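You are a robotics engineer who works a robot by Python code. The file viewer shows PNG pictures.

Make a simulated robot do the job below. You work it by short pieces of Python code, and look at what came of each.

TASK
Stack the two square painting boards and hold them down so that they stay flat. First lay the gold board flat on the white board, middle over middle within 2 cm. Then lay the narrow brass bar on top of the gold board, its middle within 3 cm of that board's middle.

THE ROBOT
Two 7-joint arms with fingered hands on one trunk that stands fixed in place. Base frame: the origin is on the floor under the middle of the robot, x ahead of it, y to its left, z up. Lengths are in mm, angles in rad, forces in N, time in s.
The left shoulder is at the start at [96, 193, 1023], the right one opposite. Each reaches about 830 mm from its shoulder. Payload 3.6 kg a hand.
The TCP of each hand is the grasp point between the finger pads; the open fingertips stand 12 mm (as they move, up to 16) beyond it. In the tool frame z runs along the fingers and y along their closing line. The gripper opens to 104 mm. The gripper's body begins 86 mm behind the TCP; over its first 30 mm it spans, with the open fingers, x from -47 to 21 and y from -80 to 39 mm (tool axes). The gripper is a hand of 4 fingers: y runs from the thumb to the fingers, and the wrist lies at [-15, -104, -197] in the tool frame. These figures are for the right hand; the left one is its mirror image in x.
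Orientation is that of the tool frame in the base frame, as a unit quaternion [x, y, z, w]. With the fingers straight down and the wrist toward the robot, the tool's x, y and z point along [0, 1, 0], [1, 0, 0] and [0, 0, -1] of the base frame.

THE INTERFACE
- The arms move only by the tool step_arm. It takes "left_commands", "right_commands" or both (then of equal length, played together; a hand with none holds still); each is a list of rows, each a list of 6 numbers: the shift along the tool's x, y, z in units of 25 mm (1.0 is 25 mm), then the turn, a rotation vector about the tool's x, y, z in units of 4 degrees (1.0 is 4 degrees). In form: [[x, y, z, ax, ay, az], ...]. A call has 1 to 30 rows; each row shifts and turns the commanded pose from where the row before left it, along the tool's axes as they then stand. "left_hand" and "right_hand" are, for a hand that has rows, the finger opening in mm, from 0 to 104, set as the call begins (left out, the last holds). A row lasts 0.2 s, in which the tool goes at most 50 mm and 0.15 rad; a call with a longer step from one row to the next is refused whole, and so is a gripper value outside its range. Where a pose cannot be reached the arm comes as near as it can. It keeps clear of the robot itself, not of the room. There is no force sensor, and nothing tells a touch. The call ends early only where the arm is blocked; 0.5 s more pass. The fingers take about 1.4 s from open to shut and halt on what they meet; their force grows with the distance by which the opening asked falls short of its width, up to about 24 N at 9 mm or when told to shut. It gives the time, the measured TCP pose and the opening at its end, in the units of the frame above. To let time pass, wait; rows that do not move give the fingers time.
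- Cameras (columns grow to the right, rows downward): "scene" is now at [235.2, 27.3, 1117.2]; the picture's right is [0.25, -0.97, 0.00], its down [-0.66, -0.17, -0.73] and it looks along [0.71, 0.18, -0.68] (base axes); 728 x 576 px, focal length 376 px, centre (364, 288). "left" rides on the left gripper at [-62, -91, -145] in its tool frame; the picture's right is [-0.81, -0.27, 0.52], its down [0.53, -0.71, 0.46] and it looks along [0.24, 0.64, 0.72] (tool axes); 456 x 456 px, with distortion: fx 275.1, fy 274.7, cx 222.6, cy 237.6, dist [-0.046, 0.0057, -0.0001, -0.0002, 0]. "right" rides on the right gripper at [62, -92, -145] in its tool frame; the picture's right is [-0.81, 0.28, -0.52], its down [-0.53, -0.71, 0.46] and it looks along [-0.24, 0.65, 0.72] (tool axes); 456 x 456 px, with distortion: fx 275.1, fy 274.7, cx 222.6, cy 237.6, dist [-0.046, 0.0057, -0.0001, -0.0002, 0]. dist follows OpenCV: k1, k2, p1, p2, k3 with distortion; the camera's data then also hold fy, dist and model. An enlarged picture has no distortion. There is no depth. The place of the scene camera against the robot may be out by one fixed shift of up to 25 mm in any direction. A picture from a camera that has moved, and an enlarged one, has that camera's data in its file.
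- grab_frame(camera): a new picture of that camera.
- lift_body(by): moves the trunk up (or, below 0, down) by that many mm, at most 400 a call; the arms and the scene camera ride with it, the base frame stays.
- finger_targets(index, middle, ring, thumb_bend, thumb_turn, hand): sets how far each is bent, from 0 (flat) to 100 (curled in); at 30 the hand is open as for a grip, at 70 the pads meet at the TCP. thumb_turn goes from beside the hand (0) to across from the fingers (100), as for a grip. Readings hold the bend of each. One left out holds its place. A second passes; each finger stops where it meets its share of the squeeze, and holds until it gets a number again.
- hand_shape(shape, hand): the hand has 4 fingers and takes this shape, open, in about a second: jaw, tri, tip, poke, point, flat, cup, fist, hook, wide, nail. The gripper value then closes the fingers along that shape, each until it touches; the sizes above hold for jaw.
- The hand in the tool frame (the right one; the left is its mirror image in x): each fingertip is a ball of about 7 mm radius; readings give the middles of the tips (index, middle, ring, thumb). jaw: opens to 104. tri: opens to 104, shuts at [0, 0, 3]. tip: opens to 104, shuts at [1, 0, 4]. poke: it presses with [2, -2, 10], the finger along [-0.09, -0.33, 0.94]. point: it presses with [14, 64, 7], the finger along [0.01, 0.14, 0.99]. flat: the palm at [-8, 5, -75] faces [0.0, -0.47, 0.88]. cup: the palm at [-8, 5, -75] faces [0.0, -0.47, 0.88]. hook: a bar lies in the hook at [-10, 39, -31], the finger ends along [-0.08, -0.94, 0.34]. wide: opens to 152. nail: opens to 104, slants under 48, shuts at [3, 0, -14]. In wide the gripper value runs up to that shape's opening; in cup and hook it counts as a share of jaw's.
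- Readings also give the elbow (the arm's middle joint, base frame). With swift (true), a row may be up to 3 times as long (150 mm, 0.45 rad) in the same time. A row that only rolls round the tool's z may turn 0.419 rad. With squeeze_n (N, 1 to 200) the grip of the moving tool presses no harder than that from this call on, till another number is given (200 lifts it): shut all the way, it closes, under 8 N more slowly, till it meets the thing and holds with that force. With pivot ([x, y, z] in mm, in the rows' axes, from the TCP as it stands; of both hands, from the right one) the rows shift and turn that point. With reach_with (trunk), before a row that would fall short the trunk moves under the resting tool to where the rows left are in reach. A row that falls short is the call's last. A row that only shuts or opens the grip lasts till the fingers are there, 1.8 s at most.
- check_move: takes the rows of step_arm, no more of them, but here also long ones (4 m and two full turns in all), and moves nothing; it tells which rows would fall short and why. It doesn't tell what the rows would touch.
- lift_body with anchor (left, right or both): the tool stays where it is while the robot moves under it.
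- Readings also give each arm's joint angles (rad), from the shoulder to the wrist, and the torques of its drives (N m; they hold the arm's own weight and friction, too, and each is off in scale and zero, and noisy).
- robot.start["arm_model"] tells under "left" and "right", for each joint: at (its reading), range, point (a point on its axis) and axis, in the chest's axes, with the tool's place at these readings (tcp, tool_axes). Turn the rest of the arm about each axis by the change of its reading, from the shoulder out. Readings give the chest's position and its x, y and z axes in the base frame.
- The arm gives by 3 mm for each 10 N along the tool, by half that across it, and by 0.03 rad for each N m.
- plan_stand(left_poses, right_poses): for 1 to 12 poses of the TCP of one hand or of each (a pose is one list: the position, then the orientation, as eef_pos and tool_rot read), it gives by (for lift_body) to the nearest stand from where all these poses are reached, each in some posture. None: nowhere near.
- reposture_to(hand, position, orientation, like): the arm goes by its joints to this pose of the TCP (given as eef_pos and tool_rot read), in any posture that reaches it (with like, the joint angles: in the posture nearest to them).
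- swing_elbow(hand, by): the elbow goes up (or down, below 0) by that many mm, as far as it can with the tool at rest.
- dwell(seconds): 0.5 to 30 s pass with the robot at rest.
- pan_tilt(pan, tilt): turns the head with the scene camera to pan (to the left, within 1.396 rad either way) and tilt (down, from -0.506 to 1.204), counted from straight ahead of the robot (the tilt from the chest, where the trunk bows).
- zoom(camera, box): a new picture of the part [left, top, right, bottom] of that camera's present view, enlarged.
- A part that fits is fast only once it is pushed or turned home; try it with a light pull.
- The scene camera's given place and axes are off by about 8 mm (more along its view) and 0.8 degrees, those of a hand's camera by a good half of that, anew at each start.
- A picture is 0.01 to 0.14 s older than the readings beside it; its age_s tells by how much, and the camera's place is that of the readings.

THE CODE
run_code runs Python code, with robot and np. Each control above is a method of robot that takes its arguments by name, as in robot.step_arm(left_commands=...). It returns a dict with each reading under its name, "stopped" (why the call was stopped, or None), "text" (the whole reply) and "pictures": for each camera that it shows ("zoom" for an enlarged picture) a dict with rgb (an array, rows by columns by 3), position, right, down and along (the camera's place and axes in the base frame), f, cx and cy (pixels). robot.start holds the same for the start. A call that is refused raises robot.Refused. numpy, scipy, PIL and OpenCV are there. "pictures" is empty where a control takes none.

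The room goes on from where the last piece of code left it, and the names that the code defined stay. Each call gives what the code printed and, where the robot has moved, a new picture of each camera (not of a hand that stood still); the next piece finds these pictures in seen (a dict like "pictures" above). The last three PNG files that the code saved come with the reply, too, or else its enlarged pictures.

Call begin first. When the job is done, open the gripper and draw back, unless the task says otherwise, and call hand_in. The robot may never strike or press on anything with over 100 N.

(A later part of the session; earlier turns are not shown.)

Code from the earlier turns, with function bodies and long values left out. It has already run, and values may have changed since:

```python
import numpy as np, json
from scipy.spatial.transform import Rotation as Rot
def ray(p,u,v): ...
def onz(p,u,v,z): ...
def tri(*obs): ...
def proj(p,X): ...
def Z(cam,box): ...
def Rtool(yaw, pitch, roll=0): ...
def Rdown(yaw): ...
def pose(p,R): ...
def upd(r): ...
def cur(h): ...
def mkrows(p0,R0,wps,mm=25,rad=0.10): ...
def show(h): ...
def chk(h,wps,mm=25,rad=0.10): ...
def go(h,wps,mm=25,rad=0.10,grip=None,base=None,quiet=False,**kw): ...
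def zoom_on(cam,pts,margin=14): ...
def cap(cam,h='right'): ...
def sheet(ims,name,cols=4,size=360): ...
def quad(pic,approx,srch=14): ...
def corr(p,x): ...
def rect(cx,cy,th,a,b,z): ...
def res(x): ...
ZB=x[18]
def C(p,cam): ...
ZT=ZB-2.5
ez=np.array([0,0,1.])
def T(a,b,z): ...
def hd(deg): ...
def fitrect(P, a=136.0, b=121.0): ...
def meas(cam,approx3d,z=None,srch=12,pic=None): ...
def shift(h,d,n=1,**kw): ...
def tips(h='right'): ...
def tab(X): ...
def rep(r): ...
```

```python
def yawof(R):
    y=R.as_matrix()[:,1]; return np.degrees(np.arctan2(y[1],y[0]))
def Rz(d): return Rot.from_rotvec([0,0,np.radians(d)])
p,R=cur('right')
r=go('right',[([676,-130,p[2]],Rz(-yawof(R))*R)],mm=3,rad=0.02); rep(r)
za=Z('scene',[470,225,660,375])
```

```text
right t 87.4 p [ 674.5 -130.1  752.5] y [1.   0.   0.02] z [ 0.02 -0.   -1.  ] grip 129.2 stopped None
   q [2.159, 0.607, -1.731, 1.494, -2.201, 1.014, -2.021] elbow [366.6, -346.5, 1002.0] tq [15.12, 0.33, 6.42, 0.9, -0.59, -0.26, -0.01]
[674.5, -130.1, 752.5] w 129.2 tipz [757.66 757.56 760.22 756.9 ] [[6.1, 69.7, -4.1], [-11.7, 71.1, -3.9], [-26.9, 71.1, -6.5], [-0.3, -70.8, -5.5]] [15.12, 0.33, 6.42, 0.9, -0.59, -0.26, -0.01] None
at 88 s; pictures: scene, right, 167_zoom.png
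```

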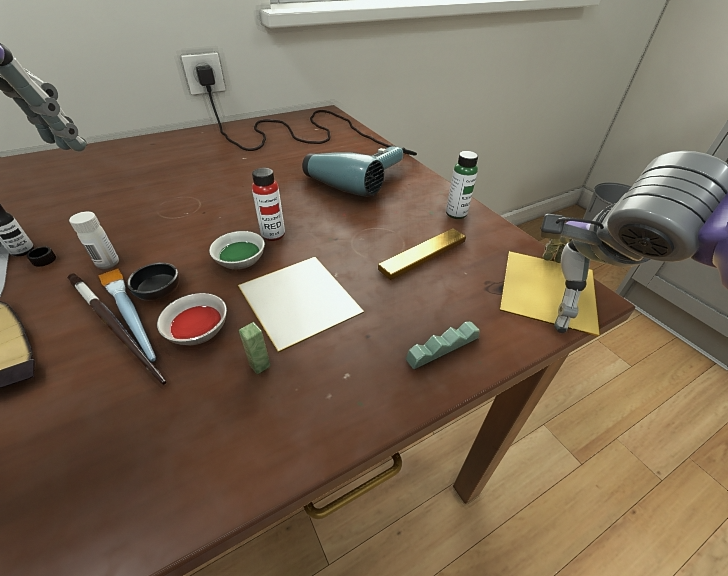

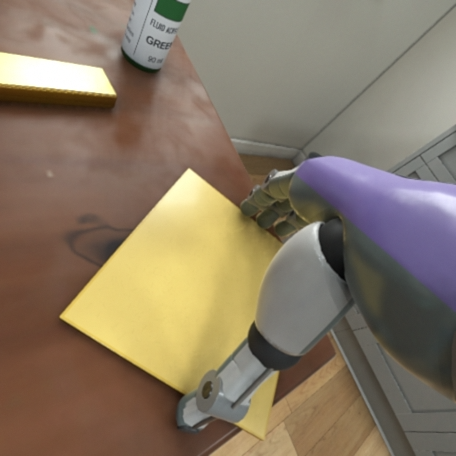

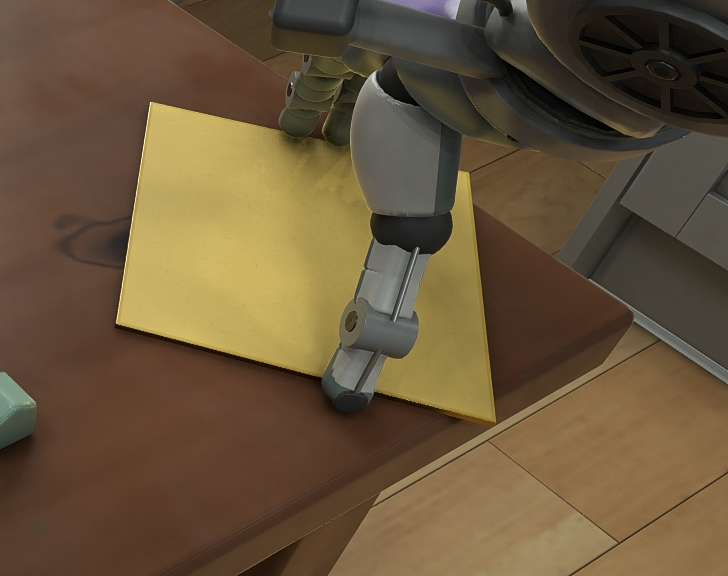

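```python
zc=C(za,'scene')
Gq=np.array([onz(zc,*uv,ZB) for uv in [(150,102),(470,172),(496,423),(116,323)]]); print(Gq,fitrect(Gq))
print('corner',onz(zc,632,314,ZT))
print('right edge',tab([onz(zc,*uv,ZT) for uv in [(170,0),(280,80),(480,206),(560,262),(625,305)]]))
print('front edge',tab([onz(zc,*uv,ZT) for uv in [(600,334),(520,378),(400,444),(250,527)]]))
print('tips',tips(),[ (proj(zc,t)).round() for t in tips()])
```

```text
[[ 750.98  -69.09  750.35]
 [ 740.94 -190.05  750.35]
 [ 605.23 -177.86  750.35]
 [ 616.41  -57.36  750.35]] (array([ 678.39, -123.59,  750.35]), np.float64(-5.040184561708251), np.float64(135.66568787358116), np.float64(121.20130574420836))
corner [ 676.28 -234.92  747.85]
right edge [[225.22  -1.38 747.85]
 [158.81   2.34 747.85]
 [ 65.44  -1.87 747.85]
 [ 30.92  -0.57 747.85]
 [  5.64  -0.79 747.85]]
front edge [[  1.09  20.61 747.85]
 [  1.44  64.12 747.85]
 [  1.94 124.52 747.85]
 [  2.37 192.96 747.85]]
tips [[ 744.13 -123.98  757.66]
 [ 745.53 -141.78  757.56]
 [ 745.49 -156.97  760.22]
 [ 603.62 -130.38  756.9 ]] [array([298., 122.]), array([345., 128.]), array([388., 130.]), array([350., 382.])]
at 88 s; pictures: none, as the robot has not moved
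```

```python
p,R=cur('right')
r=go('right',[(p+[-0.5,-30,0.3],Rz(6)*R)],mm=3,rad=0.02); rep(r)
za=Z('scene',[490,225,680,375])
```

```text
right t 92.8 p [ 676.  -161.4  754.4] y [0.99 0.1  0.02] z [ 0.02 -0.   -1.  ] grip 129.0 stopped None
   q [2.192, 0.693, -1.768, 1.501, -2.112, 0.901, -2.192] elbow [354.7, -368.1, 1012.1] tq [14.61, 0.49, 6.31, 0.04, -0.42, -0.31, -0.16]
[676.0, -161.4, 754.4] w 129.0 tipz [759.56 758.61 762.06 758.61] [[6.1, 69.7, -4.1], [-10.7, 70.3, -3.1], [-26.9, 71.1, -6.5], [-0.1, -70.7, -5.3]] [14.61, 0.49, 6.31, 0.04, -0.42, -0.31, -0.16] None
at 93 s; pictures: scene, right, 170_zoom.png
```

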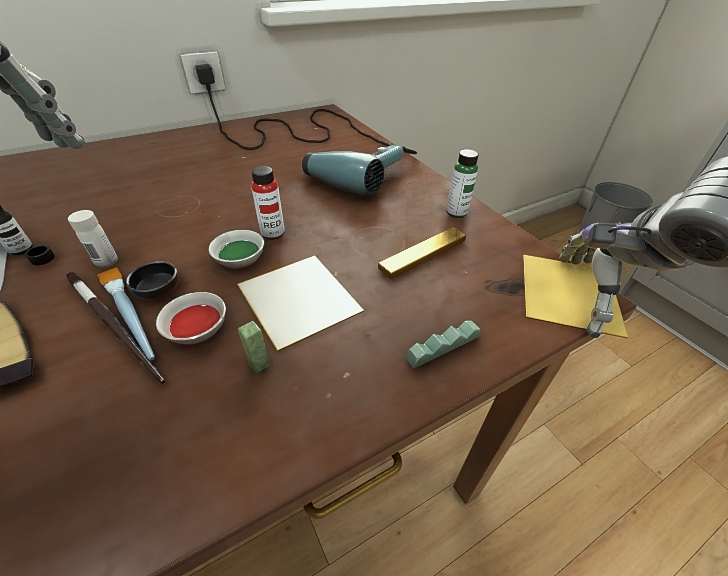

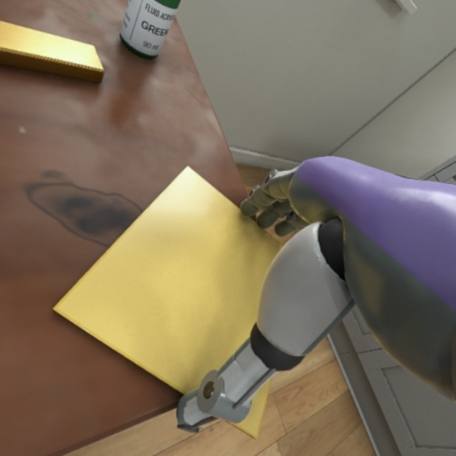

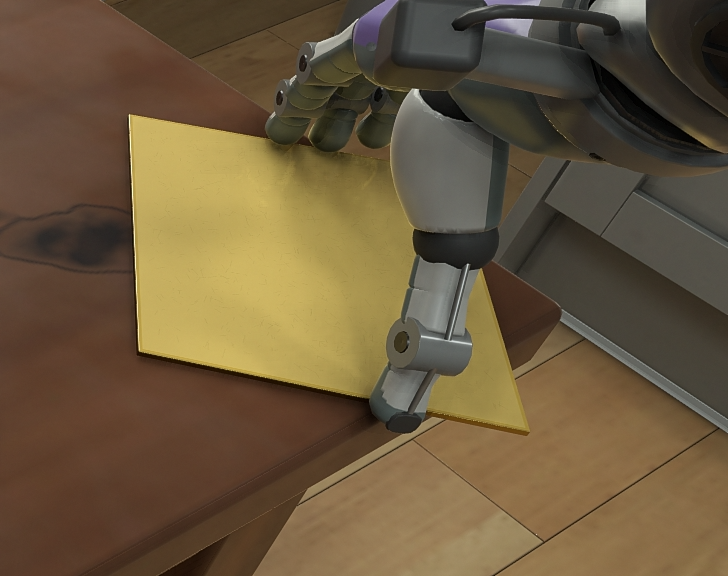

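```python
def three(zp,A,D,Cc,z=None,cam='scene'):
    zc=C(zp,cam); z=ZB if z is None else z
    A,D,Cc=[onz(zc,*uv,z) for uv in (A,D,Cc)]
    Q=np.array([A,A+Cc-D,Cc,D]); print(fitrect(Q)); return Q
Gq=three(za,(129,114),(138,352),(529,432))
print('corner',onz(C(za,'scene'),560,308,ZT))
gc,gth,_,_=fitrect(Gq)
d=np.array([676.5,-182,0])-gc; d[2]=0; print(d)
p,R=cur('right')
r=go('right',[(p+d*1.05,Rz(-gth)*R)],mm=2.5,rad=0.02); rep(r)
za=Z('scene',[500,225,690,375])
```

```text
(array([ 677.65, -150.01,  750.35]), np.float64(-0.3411838795956241), np.float64(136.33137764577245), np.float64(120.8378990878727))
corner [ 677.47 -235.19  747.85]
[ -1.15 -31.99   0.  ]
right t 98.5 p [ 673.7 -195.3  753.7] y [0.99 0.11 0.02] z [ 0.02 -0.   -1.  ] grip 128.7 stopped None
   q [2.19, 0.766, -1.765, 1.501, -2.07, 0.862, -2.288] elbow [341.2, -390.6, 1006.4] tq [14.24, 0.38, 6.6, 0.33, -0.27, -0.14, -0.04]
[673.7, -195.3, 753.7] w 128.7 tipz [758.95 758.02 761.49 757.81] [[6.1, 69.7, -4.1], [-10.7, 70.3, -3.1], [-26.9, 71.1, -6.5], [-0.1, -70.7, -5.3]] [14.24, 0.38, 6.6, 0.33, -0.27, -0.14, -0.04] None
at 99 s; pictures: scene, right, 173_zoom.png
```

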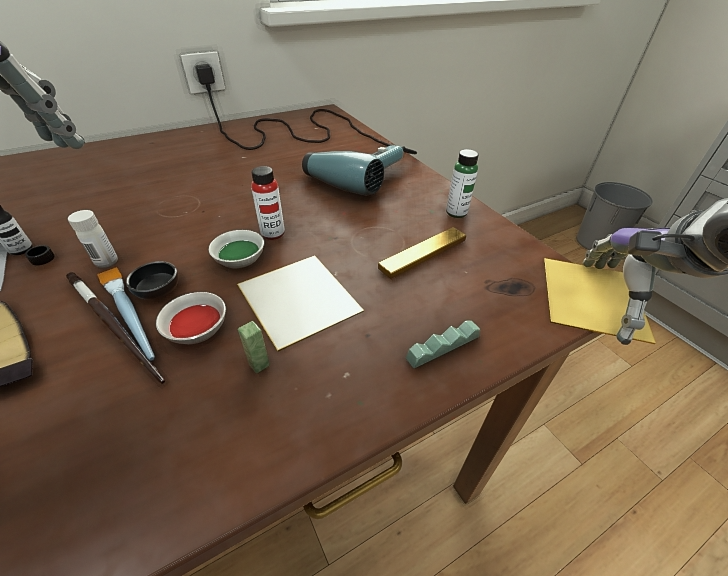

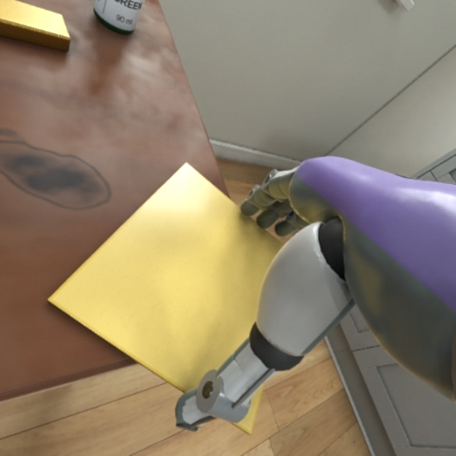

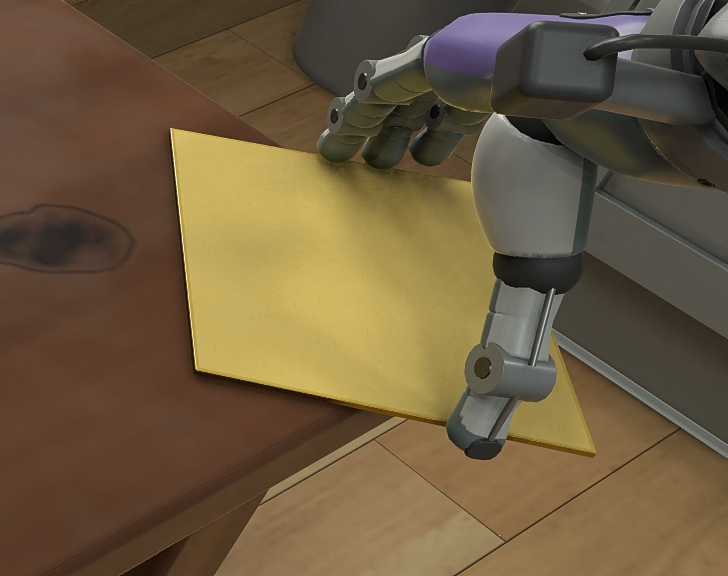

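```python
Gq=three(za,(171,128),(195,371),(596,454))
rep(shift('right',[0,0,14],n=5))
rep(shift('right',[0,0,0],n=2,right_hand=152))
za=Z('scene',[500,225,690,375])
```

```text
(array([ 677.42, -180.69,  750.35]), np.float64(-0.5140212740281338), np.float64(136.119343081198), np.float64(120.86205330176416))
[673.9, -194.8, 765.8] w 129.2 tipz [770.74 770.44 773.32 770.22] [[6.1, 69.7, -4.1], [-10.1, 71.2, -3.7], [-26.9, 71.1, -6.5], [-0.1, -70.7, -5.3]] [16.29, 0.11, 7.79, 0.67, -0.33, -0.53, 0.04] None
[673.9, -194.6, 765.8] w 151.5 tipz [780.19 780.1  783.78 779.77] [[6.3, 82.0, -13.4], [-11.4, 83.5, -13.2], [-27.1, 84.0, -16.8], [0.0, -82.6, -15.0]] [15.96, -0.56, 7.42, 0.11, -0.5, -0.62, -0.02] None
at 105 s; pictures: scene, right, 177_zoom.png
```

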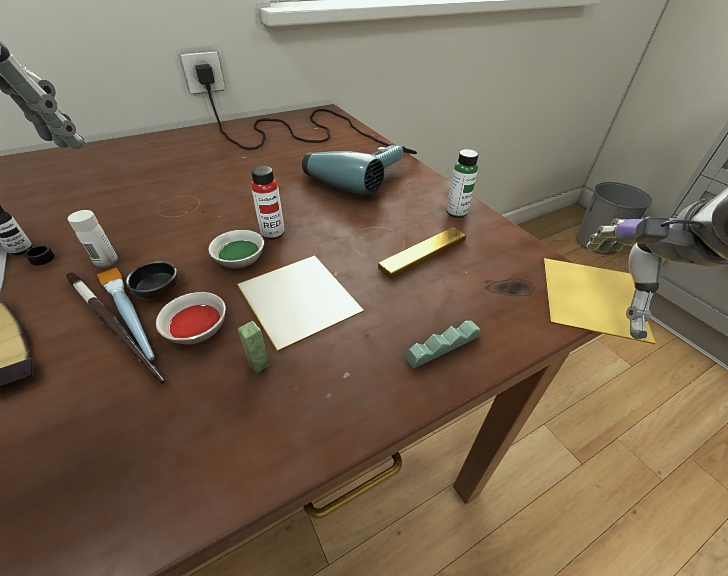

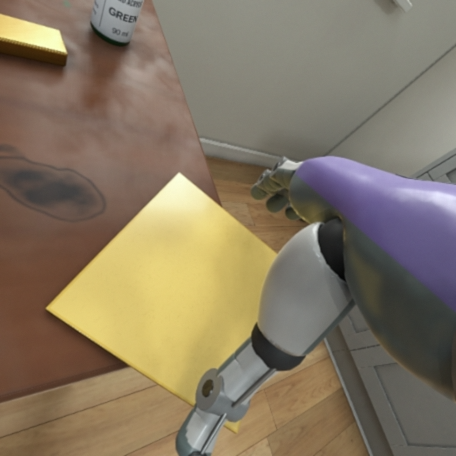

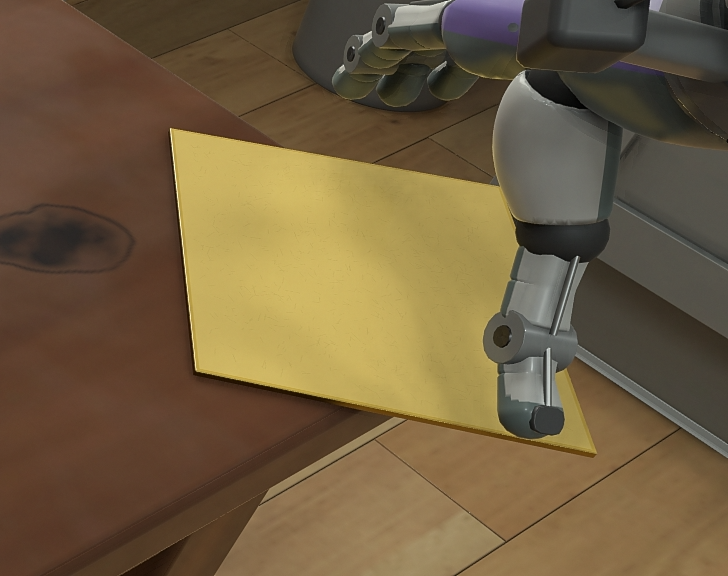

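```python
gc,gth,_,_=fitrect(Gq)
Rg=Rdown(gth)*Rot.from_rotvec([np.radians(-0.6),0,0])
P0=np.array([gc[0]-0.5,gc[1]+1.5,745.5])
r=go('right',[(P0+18*ez,Rg)],mm=5,rad=0.03)
r=go('right',[(P0,Rg)],mm=4); rep(r); print(tips(),tab(tips()))
rep(shift('right',[0,0,0],n=2,right_hand=144))
za=Z('scene',[500,225,690,375])
zb=Z('right',[200,130,330,260])
```

```text
right t 107.8 p [ 679.8 -179.4  763.6] y [ 1.   -0.01  0.01] z [ 0.01  0.01 -1.  ] grip 151.5 stopped None
   q [2.204, 0.712, -1.751, 1.497, -2.115, 0.963, -2.126] elbow [352.5, -375.5, 1011.1] tq [16.26, -0.64, 7.49, -0.06, -0.68, -0.41, 0.03]
right t 109.4 p [ 674.2 -178.1  744.7] y [ 1.   -0.01  0.01] z [ 0.01 -0.01 -1.  ] grip 151.5 stopped None
   q [2.173, 0.709, -1.761, 1.506, -2.166, 0.951, -2.089] elbow [350.5, -375.3, 1004.5] tq [16.06, 0.37, 7.87, 0.33, -0.68, -0.51, 0.03]
[674.2, -178.1, 744.7] w 151.5 tipz [758.99 758.91 762.6  758.76] [[6.3, 82.0, -13.4], [-11.4, 83.5, -13.2], [-27.1, 84.0, -16.8], [0.0, -82.6, -15.0]] [16.06, 0.37, 7.87, 0.33, -0.68, -0.51, 0.03] None
[[ 756.08 -172.19  758.99]
 [ 757.48 -189.89  758.91]
 [ 757.85 -205.58  762.6 ]
 [ 591.44 -177.55  758.76]] [[102.45 -10.79 758.99]
 [ 90.92 -24.31 758.91]
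 [ 80.1  -35.66 762.6 ]
 [-17.76 101.83 758.76]]
[674.1, -178.2, 744.8] w 146.0 tipz [756.26 757.52 758.87 754.83] [[6.1, 77.9, -10.6], [-11.4, 78.7, -11.8], [-26.6, 78.9, -13.1], [-0.2, -76.6, -10.9]] [16.03, -0.18, 7.86, 0.51, -0.62, -0.45, 0.03] None
at 112 s; pictures: scene, right, 182_zoom.png, 183_zoom.png
```

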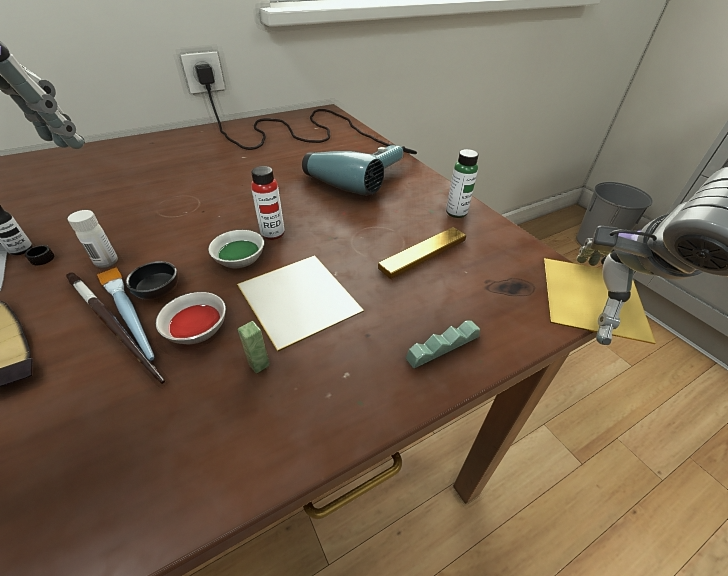

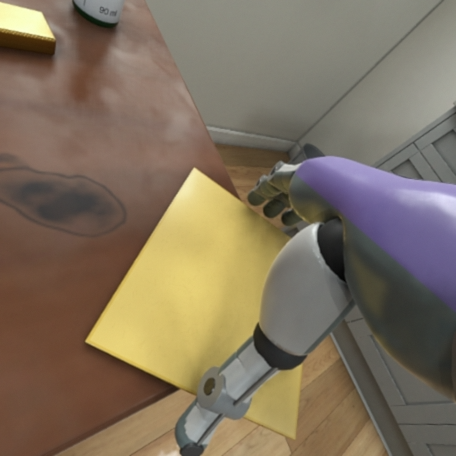

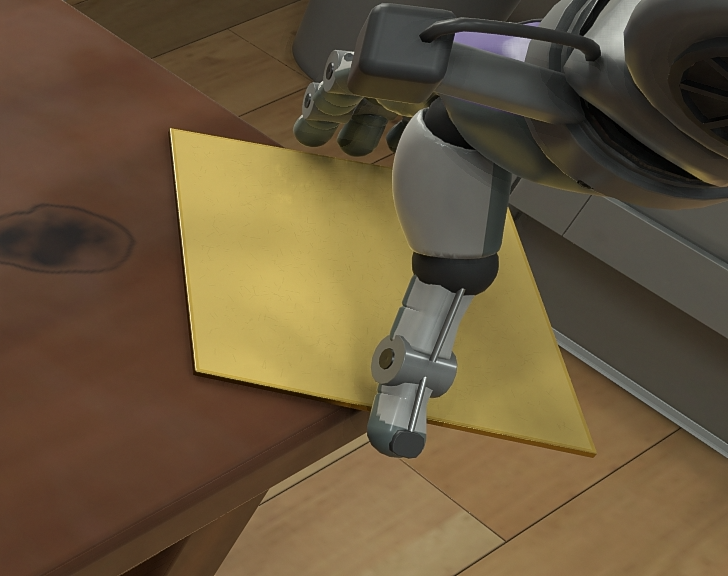

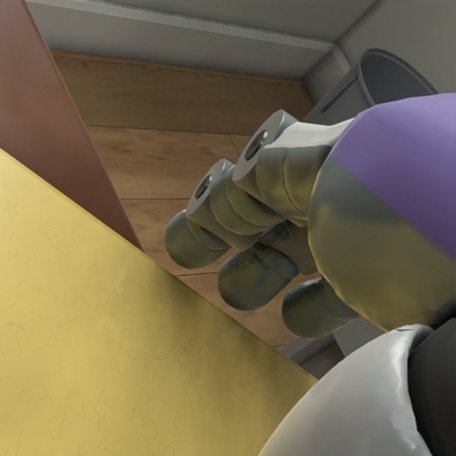

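```python
rep(shift('right',[2,-0.5,-1.5],n=2))
rep(shift('right',[0,0,0],n=2,right_hand=138,squeeze_n=7))
rep(shift('right',[0,0,0],n=3,right_hand=120,squeeze_n=7))
za=Z('scene',[500,225,690,375])
zb=Z('right',[200,130,330,260])
```

```text
[676.4, -178.5, 744.0] w 143.8 tipz [755.46 754.42 758.07 754.6 ] [[6.1, 77.9, -10.6], [-10.5, 78.7, -9.5], [-26.6, 78.9, -13.1], [0.1, -79.5, -11.5]] [15.9, -0.78, 7.19, 0.71, -0.63, -0.48, 0.01] None
[676.8, -178.8, 746.1] w 140.0 tipz [755.55 753.43 756.06 753.14] [[6.2, 75.8, -8.3], [-11.3, 76.1, -6.1], [-28.1, 73.5, -8.7], [-0.5, -74.6, -8.2]] [15.61, -0.04, 6.54, 0.98, -0.36, -0.33, 0.06] None
[676.6, -178.9, 746.1] w 135.7 tipz [754.73 754.51 755.27 751.54] [[5.9, 74.1, -7.5], [-10.8, 74.6, -7.2], [-27.1, 74.4, -7.9], [-0.4, -74.8, -6.6]] [14.41, 0.17, 6.51, 0.99, -0.35, -0.26, 0.01] None
at 119 s; pictures: scene, right, 188_zoom.png, 189_zoom.png
```

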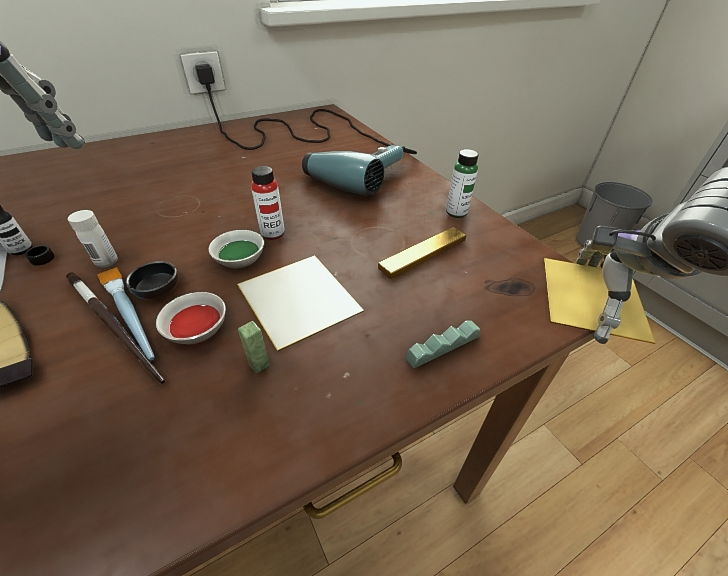

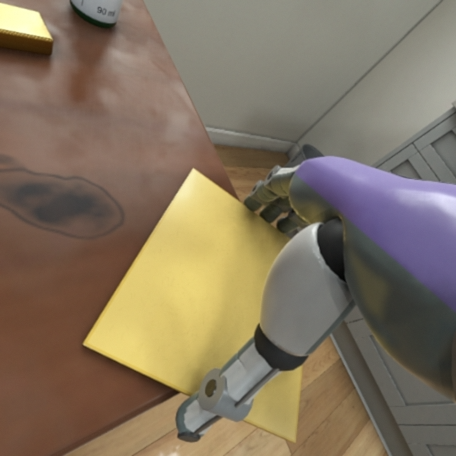

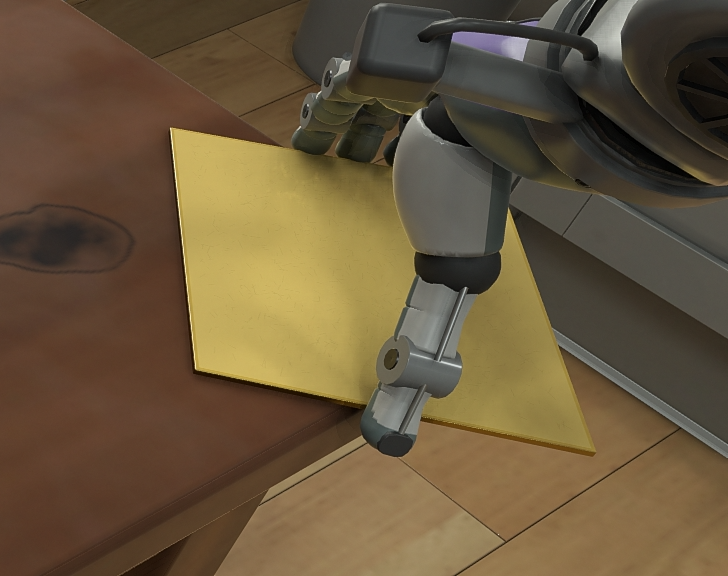

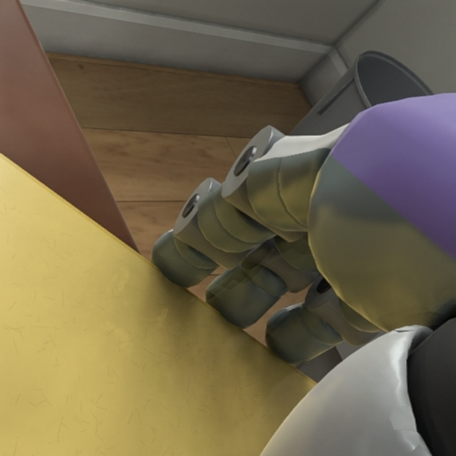

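```python
rep(shift('right',[0,0,10],n=6))
za=Z('scene',[500,225,690,375])
zb=Z('right',[60,140,330,456])
rep(upd(robot.dwell(seconds=6)))
zb2=Z('right',[60,140,330,456])
```

```text
[676.4, -179.6, 754.8] w 129.4 tipz [759.74 759.85 764.33 758.33] [[5.9, 67.8, -4.1], [-11.1, 71.3, -4.1], [-27.3, 72.1, -8.5], [0.1, -68.6, -4.4]] [15.67, -0.1, 7.52, 0.37, -0.53, -0.41, 0.0] None
[677.1, -178.4, 755.9] w 123.4 tipz [758.39 759.25 765.57 757.66] [[5.3, 64.8, -1.6], [-11.0, 69.7, -2.3], [-27.3, 72.1, -8.5], [0.6, -66.3, -2.7]] [14.31, -0.5, 5.94, 0.51, -0.37, -0.22, -0.01] None
at 131 s; pictures: scene, right, 192_zoom.png, 193_zoom.png, 195_zoom.png
```

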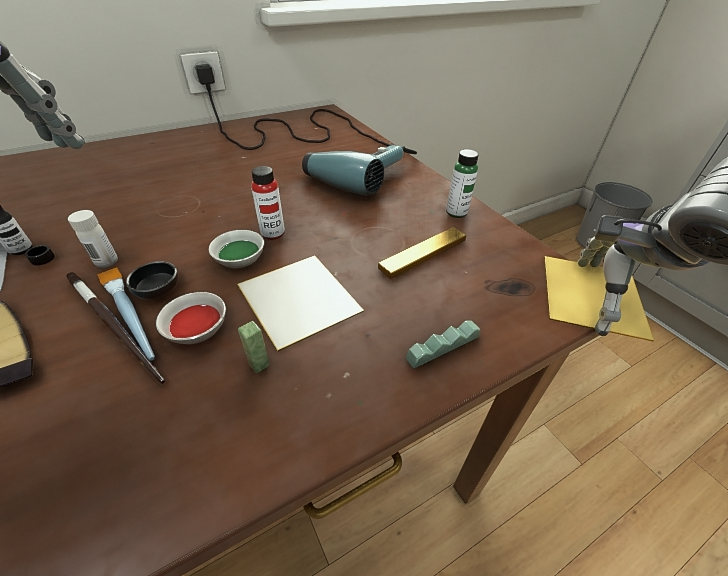

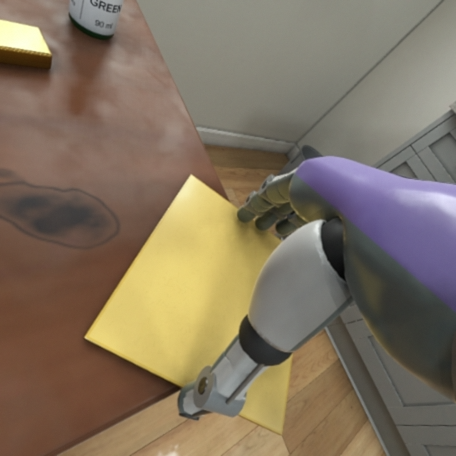

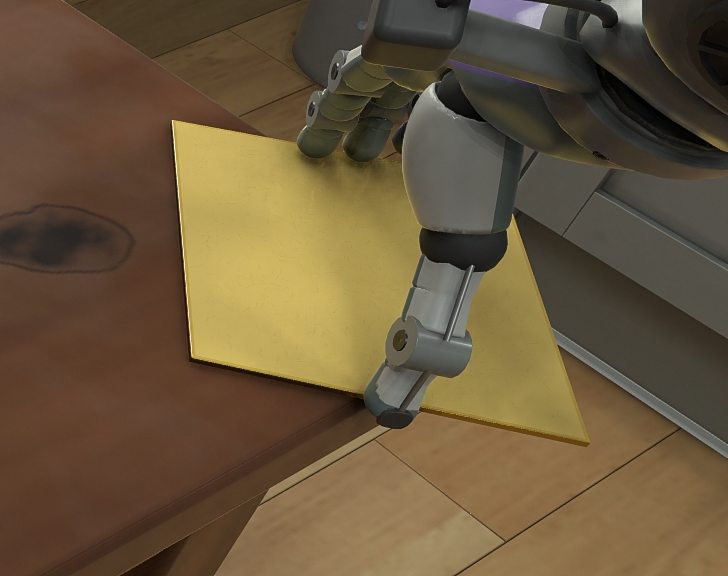

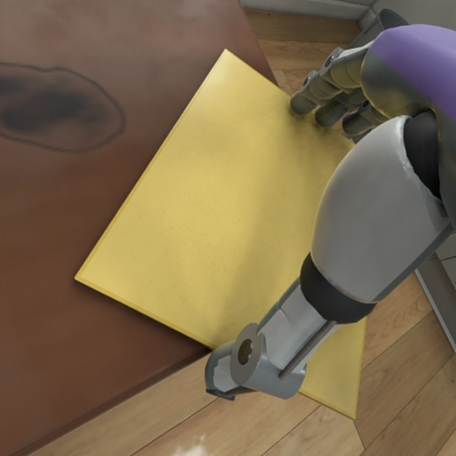

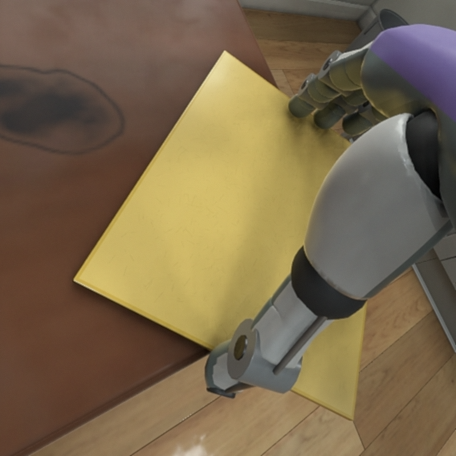

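```python
rep(shift('right',[0,0,8],n=3))
rep(shift('right',[0,0,0],n=2,right_hand=152))
za=Z('scene',[500,225,690,375])
zc=C(za,'scene')
```

```text
[677.2, -180.4, 761.9] w 119.9 tipz [762.97 762.27 770.52 762.45] [[5.7, 62.0, -0.3], [-11.0, 64.5, 0.5], [-27.3, 70.9, -7.6], [-0.7, -58.9, -1.3]] [15.99, 0.05, 7.68, 0.16, -0.64, -0.52, 0.04] None
[677.3, -180.3, 761.7] w 152.0 tipz [776.73 776.1  779.88 775.52] [[6.6, 82.7, -14.0], [-11.3, 82.8, -13.3], [-28.2, 83.5, -17.0], [-0.1, -84.4, -14.9]] [16.24, -0.57, 7.79, -0.01, -0.58, -0.5, -0.03] None
at 136 s; pictures: scene, right, 199_zoom.png
```

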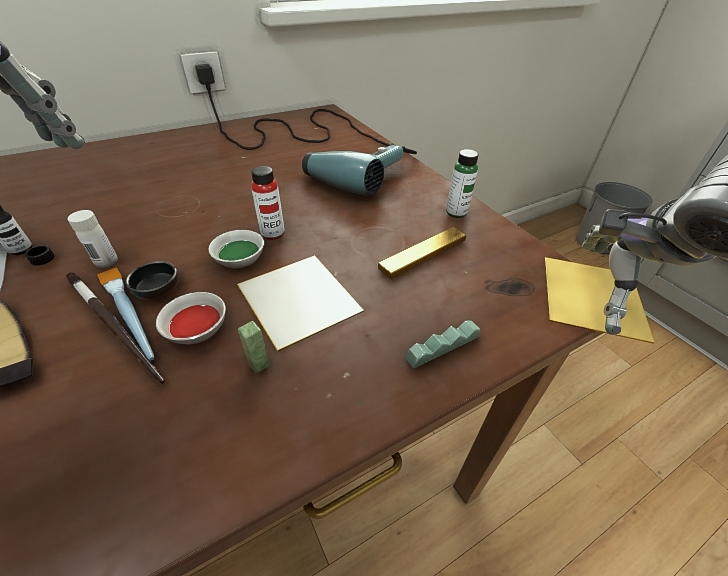

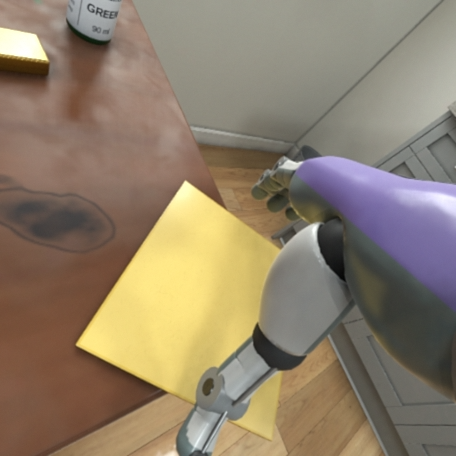

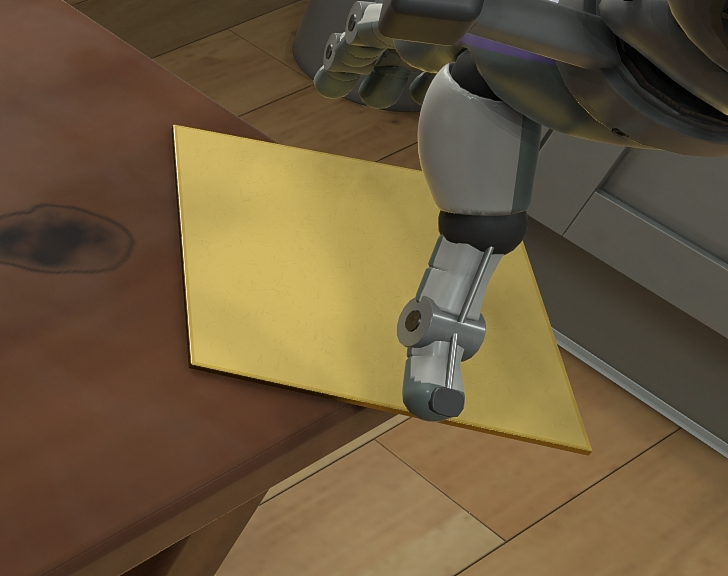

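```python
Gq=three(za,(174,125),(190,363),(591,451))
gc,gth,_,_=fitrect(Gq)
p,R=cur('right')
P0=np.array([gc[0],gc[1]-1,739.0])
r=go('right',[([P0[0],P0[1],755],Rz(gth-yawof(R))*R),(P0,Rz(gth-yawof(R))*R)],mm=4); rep(r); print(tab(tips()))
rep(shift('right',[0,0,0],n=2,right_hand=144))
rep(shift('right',[0,0,0],n=3,right_hand=126,squeeze_n=4))
za=Z('scene',[500,225,690,375])
zb=Z('right',[200,130,330,260])
```

```text
(array([ 679.07, -180.82,  750.35]), np.float64(-1.6557684915826996), np.float64(135.16340294231514), np.float64(120.98534250012722))
right t 139.5 p [ 678.2 -180.4  739.7] y [ 1.   -0.03  0.01] z [ 0.01 -0.   -1.  ] grip 152.0 stopped None
   q [2.157, 0.698, -1.758, 1.482, -2.178, 0.951, -2.072] elbow [353.6, -374.9, 1001.5] tq [16.13, -0.08, 7.45, 0.66, -0.63, -0.56, 0.07]
[678.2, -180.4, 739.7] w 152.0 tipz [754.73 754.1  757.88 754.33] [[6.6, 82.7, -14.0], [-11.3, 82.8, -13.3], [-28.2, 83.5, -17.0], [0.0, -83.4, -15.7]] [16.13, -0.08, 7.45, 0.66, -0.63, -0.56, 0.07] None
[[103.09 -16.93 754.73]
 [ 90.15 -29.31 754.1 ]
 [ 78.33 -41.38 757.88]
 [-15.79  99.27 754.33]]
[679.6, -181.2, 740.8] w 143.9 tipz [750.94 750.63 751.88 750.99] [[6.3, 75.3, -9.2], [-10.8, 76.8, -8.8], [-27.4, 76.2, -10.0], [0.4, -78.7, -11.2]] [15.41, -0.57, 6.94, 0.43, -0.29, -0.29, 0.0] None
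[679.5, -181.1, 740.6] w 139.2 tipz [749.04 748.6  752.88 748.79] [[6.4, 75.9, -7.5], [-11.0, 74.8, -7.0], [-27.9, 75.8, -11.2], [-0.3, -78.7, -9.2]] [15.49, 0.72, 7.05, 0.9, -0.48, -0.42, -0.06] None
at 144 s; pictures: scene, right, 204_zoom.png, 205_zoom.png
```

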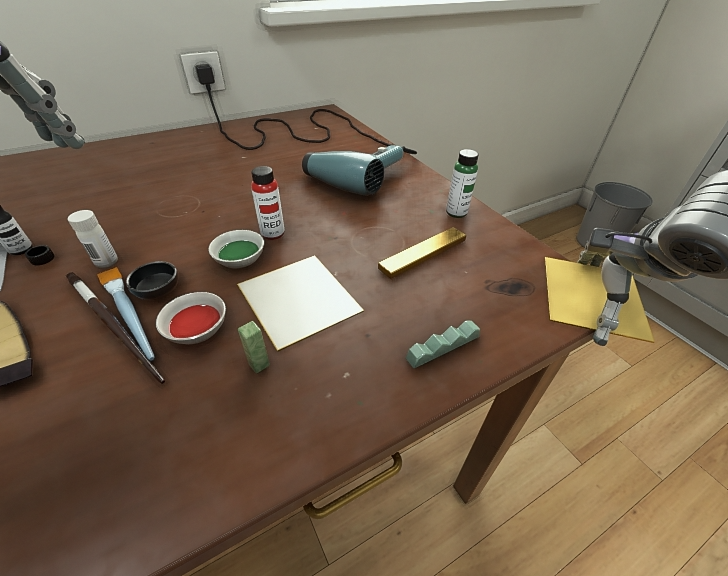

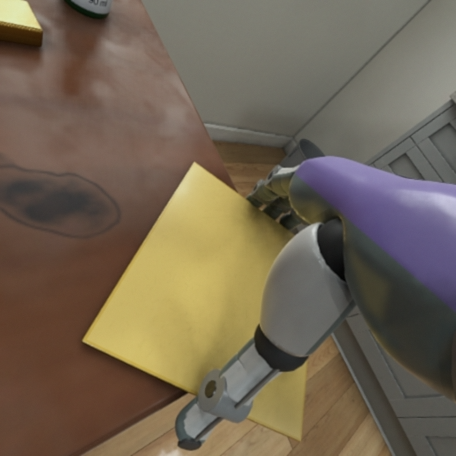

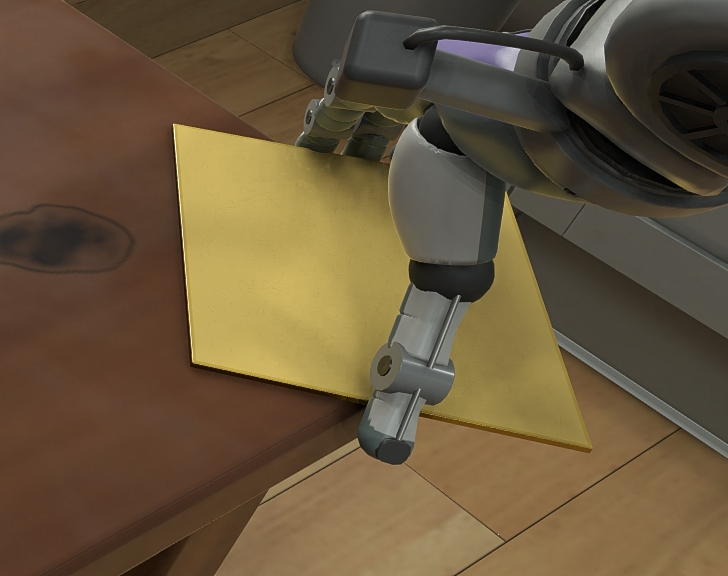

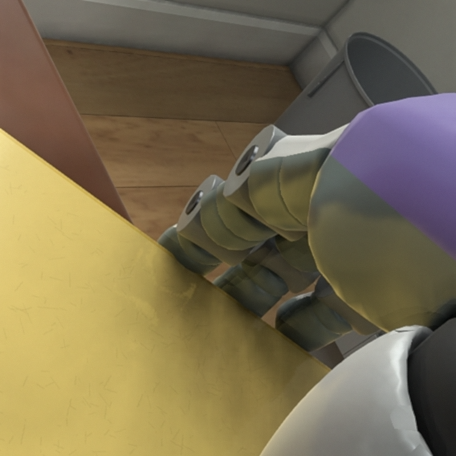

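```python
rep(shift('right',[0,0,4],n=4))
za=Z('scene',[500,225,690,375])
rep(shift('right',[0,0,5],n=4))
za=Z('scene',[500,225,690,375])
zb=Z('right',[200,130,330,260])
```

```text
[677.4, -181.0, 743.7] w 137.0 tipz [752.52 749.99 755.98 751.82] [[6.0, 74.3, -7.9], [-10.8, 73.9, -5.3], [-27.9, 75.8, -11.2], [-0.6, -77.0, -9.1]] [16.23, 0.45, 7.51, 0.37, -0.53, -0.47, 0.05] None
[677.9, -179.8, 748.9] w 133.6 tipz [757.31 754.38 761.18 754.34] [[6.4, 72.9, -7.5], [-10.6, 73.1, -4.5], [-27.9, 75.8, -11.2], [0.7, -75.0, -6.4]] [16.95, 0.08, 7.81, 0.88, -0.39, -0.49, -0.02] None
at 150 s; pictures: scene, right, 208_zoom.png, 210_zoom.png, 211_zoom.png
```

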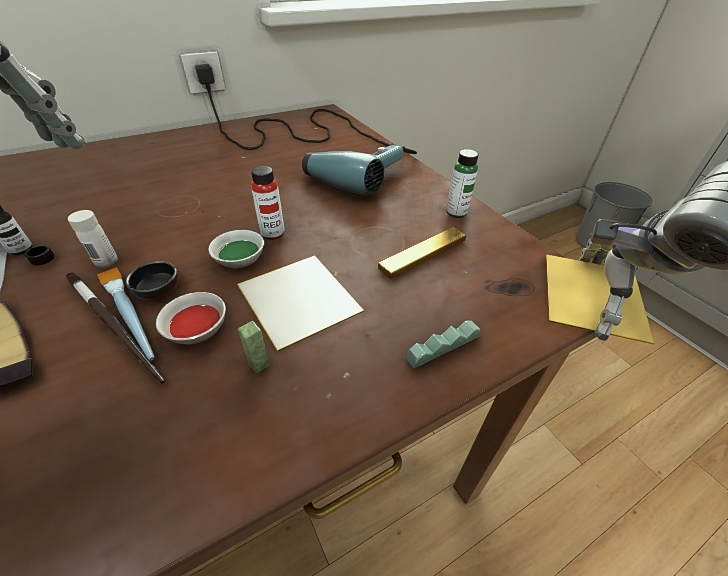

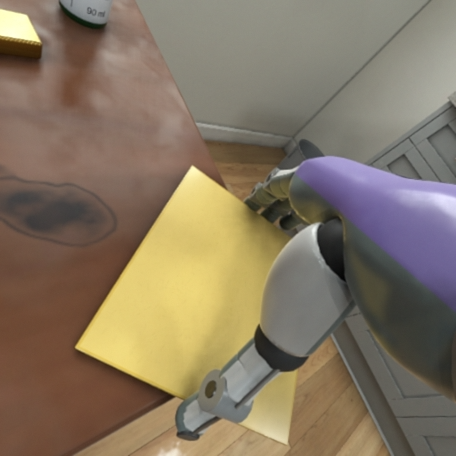

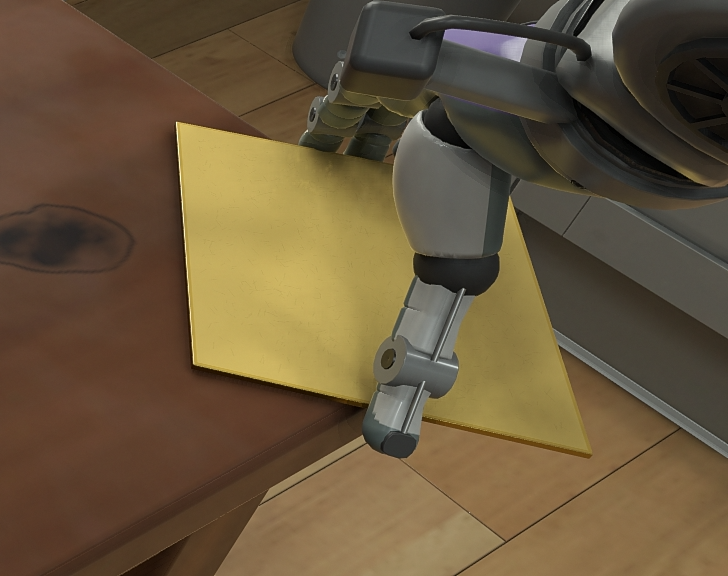

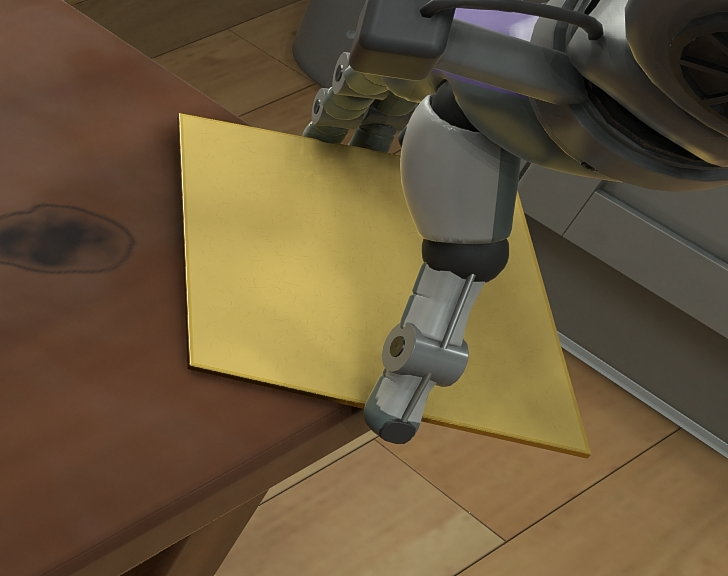

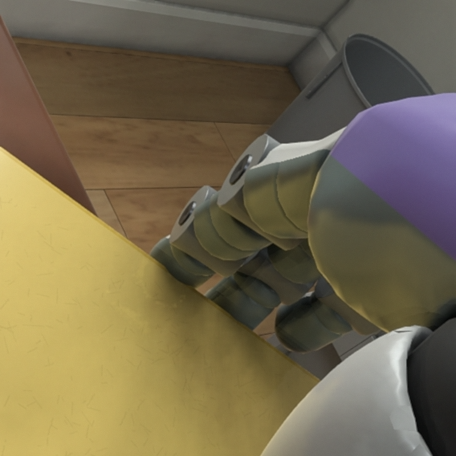

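```python
rep(shift('right',[0,0,-4],n=3))
rep(shift('right',[0,0,0],n=2,right_hand=150))
rep(shift('right',[0,0,20],n=4))
za=Z('scene',[500,225,690,375])
p,R=cur('right')
chk('right',[(T(40,60,753),Rdown(20)),(T(28,80,753),Rdown(45)),(T(28,80,753),Rdown(55))],mm=30,rad=.1)
for ps,nm in [([pose(T(-18,80,751),Rtool(45,a)) for a in (0,10)]+[pose(T(-70,80,751),Rtool(45,10))],'grasp'),([pose([528,171,780],Rtool(49,a)) for a in (15,30,45)],'place')]:
    print(nm,robot.plan_stand(right_poses=ps)['text'])
```

```text
[677.1, -180.1, 747.3] w 131.4 tipz [755.93 752.76 759.22 753.48] [[6.3, 75.4, -8.0], [-10.6, 74.4, -4.8], [-27.9, 75.8, -11.2], [1.2, -71.8, -6.8]] [15.03, -0.7, 6.4, 0.05, -0.65, -0.6, 0.0] None
[678.6, -182.5, 744.7] w 149.9 tipz [758.81 758.71 762.06 758.33] [[6.3, 81.1, -13.1], [-10.8, 83.3, -12.9], [-28.0, 82.0, -16.2], [0.2, -83.2, -14.7]] [16.53, 0.39, 7.84, 0.41, -0.6, -0.54, 0.07] None
[678.3, -181.4, 764.3] w 149.8 tipz [778.41 777.49 781.66 777.93] [[6.3, 81.1, -13.1], [-11.2, 82.0, -12.1], [-28.0, 82.0, -16.2], [0.2, -83.2, -14.7]] [16.04, -0.52, 7.82, -0.09, -0.55, -0.5, -0.08] None
11 right hand would fall short: row 8, 9, 10, 11 (row 8: joint 7 at its end (1 is at the shoulder); short by 4.0 mm and 0.087 rad; another posture of the arm reaches the last pose; with reach_with the robot looks for a place from which the rows are in reach)
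right fingertips at the last pose, as now bent (base frame): [[681.0, -91.0, 766.0], [695.0, -99.0, 765.0], [709.0, -109.0, 769.0], [591.0, -228.0, 767.0]]
grasp by: 0.0
place by: -100.0
at 158 s; pictures: scene, right, 216_zoom.png
```

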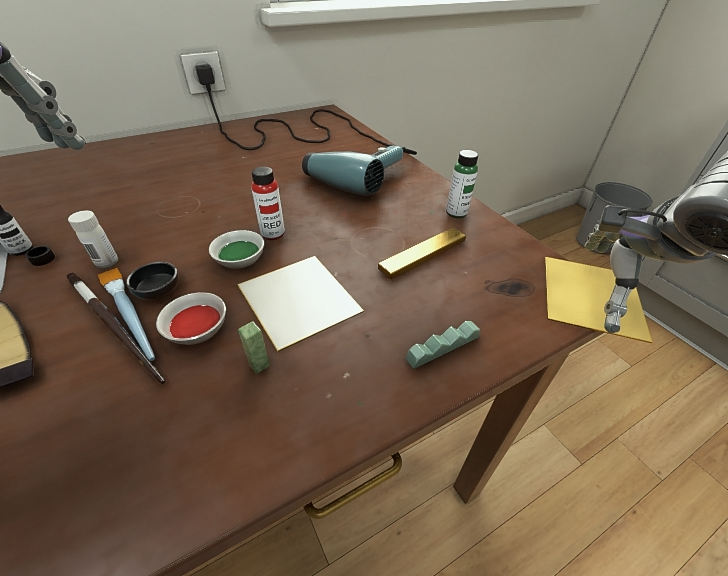

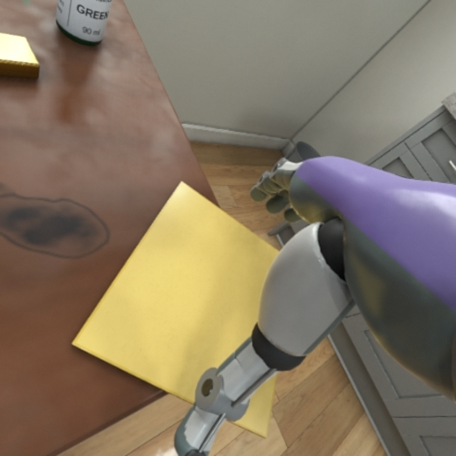

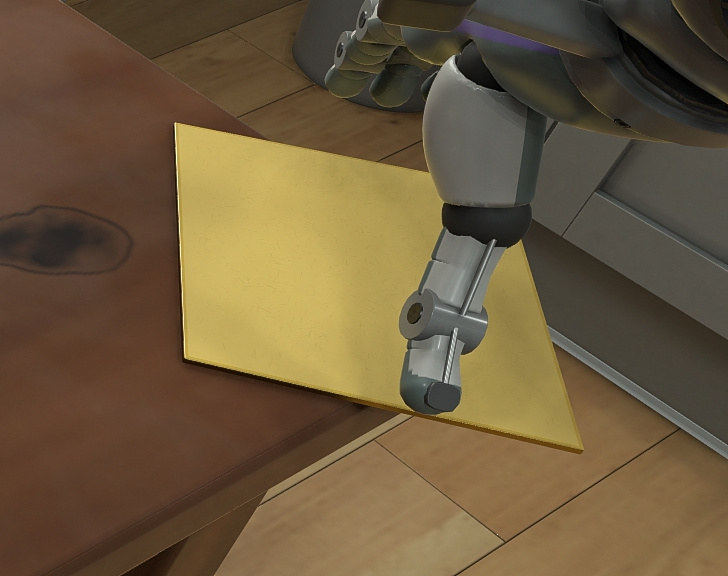

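```python
Gq=three(za,(175,123),(184,357),(583,449))
gc,gth,_,_=fitrect(Gq); print(tab(gc))
p,R=cur('right')
R1=Rz(gth-yawof(R))*R
P0=gc+2*hd(gth+90); P0[2]=763
r=go('right',[(P0,R1)],mm=4,grip=127,squeeze_n=7)
rep(upd(robot.dwell(seconds=0.5)))
rep(shift('right',[0,0,-7],n=3))
for i in range(4):
    r=shift('right',[0,0,-1.5]); rep(r)
    if r['right_joint torques'][0]<15.0: break
za=Z('scene',[500,225,690,375])
```

```text
(array([ 680.74, -180.51,  750.35]), np.float64(-2.6481506261077494), np.float64(134.75279823914605), np.float64(120.85195182882731))
[ 43.3   36.6  750.35]
right t 161.0 p [ 679.8 -178.2  762.8] y [ 1.   -0.05  0.01] z [ 0.01 -0.01 -1.  ] grip 136.2 stopped None
   q [2.204, 0.693, -1.758, 1.492, -2.143, 0.991, -2.068] elbow [354.1, -371.8, 1014.1] tq [16.61, -0.41, 7.71, 0.33, -0.61, -0.47, 0.03]
[679.7, -178.0, 762.8] w 128.4 tipz [768.16 767.37 770.86 767.07] [[6.2, 69.8, -4.6], [-11.0, 71.2, -3.7], [-27.4, 71.0, -7.1], [0.0, -72.7, -5.1]] [16.52, -0.53, 7.44, 0.19, -0.65, -0.49, 0.03] None
[681.7, -178.2, 756.5] w 127.8 tipz [761.86 760.26 764.56 760.48] [[6.2, 69.8, -4.6], [-10.7, 70.4, -2.9], [-27.4, 71.0, -7.1], [0.3, -71.6, -4.8]] [16.51, 0.29, 7.79, 0.7, -0.71, -0.58, 0.09] None
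[679.7, -178.8, 755.4] w 127.8 tipz [760.96 759.36 763.66 759.18] [[6.2, 69.8, -4.6], [-10.7, 70.4, -2.9], [-27.4, 71.0, -7.1], [0.3, -71.6, -4.8]] [15.64, -1.38, 7.23, 0.69, -0.68, -0.49, 0.02] None
[680.9, -178.6, 754.4] w 127.8 tipz [759.96 758.36 762.66 758.18] [[6.2, 69.8, -4.6], [-10.7, 70.4, -2.9], [-27.4, 71.0, -7.1], [0.3, -71.6, -4.8]] [15.28, -0.6, 6.8, -0.04, -0.52, -0.4, -0.04] None
[681.1, -178.4, 752.8] w 128.2 tipz [758.27 756.64 760.92 756.68] [[6.2, 69.8, -4.6], [-10.7, 70.4, -2.9], [-27.4, 71.0, -7.1], [0.3, -71.6, -4.8]] [14.29, -0.84, 5.9, 0.02, -0.47, -0.22, -0.03] None
at 166 s; pictures: scene, right, 227_zoom.png
```

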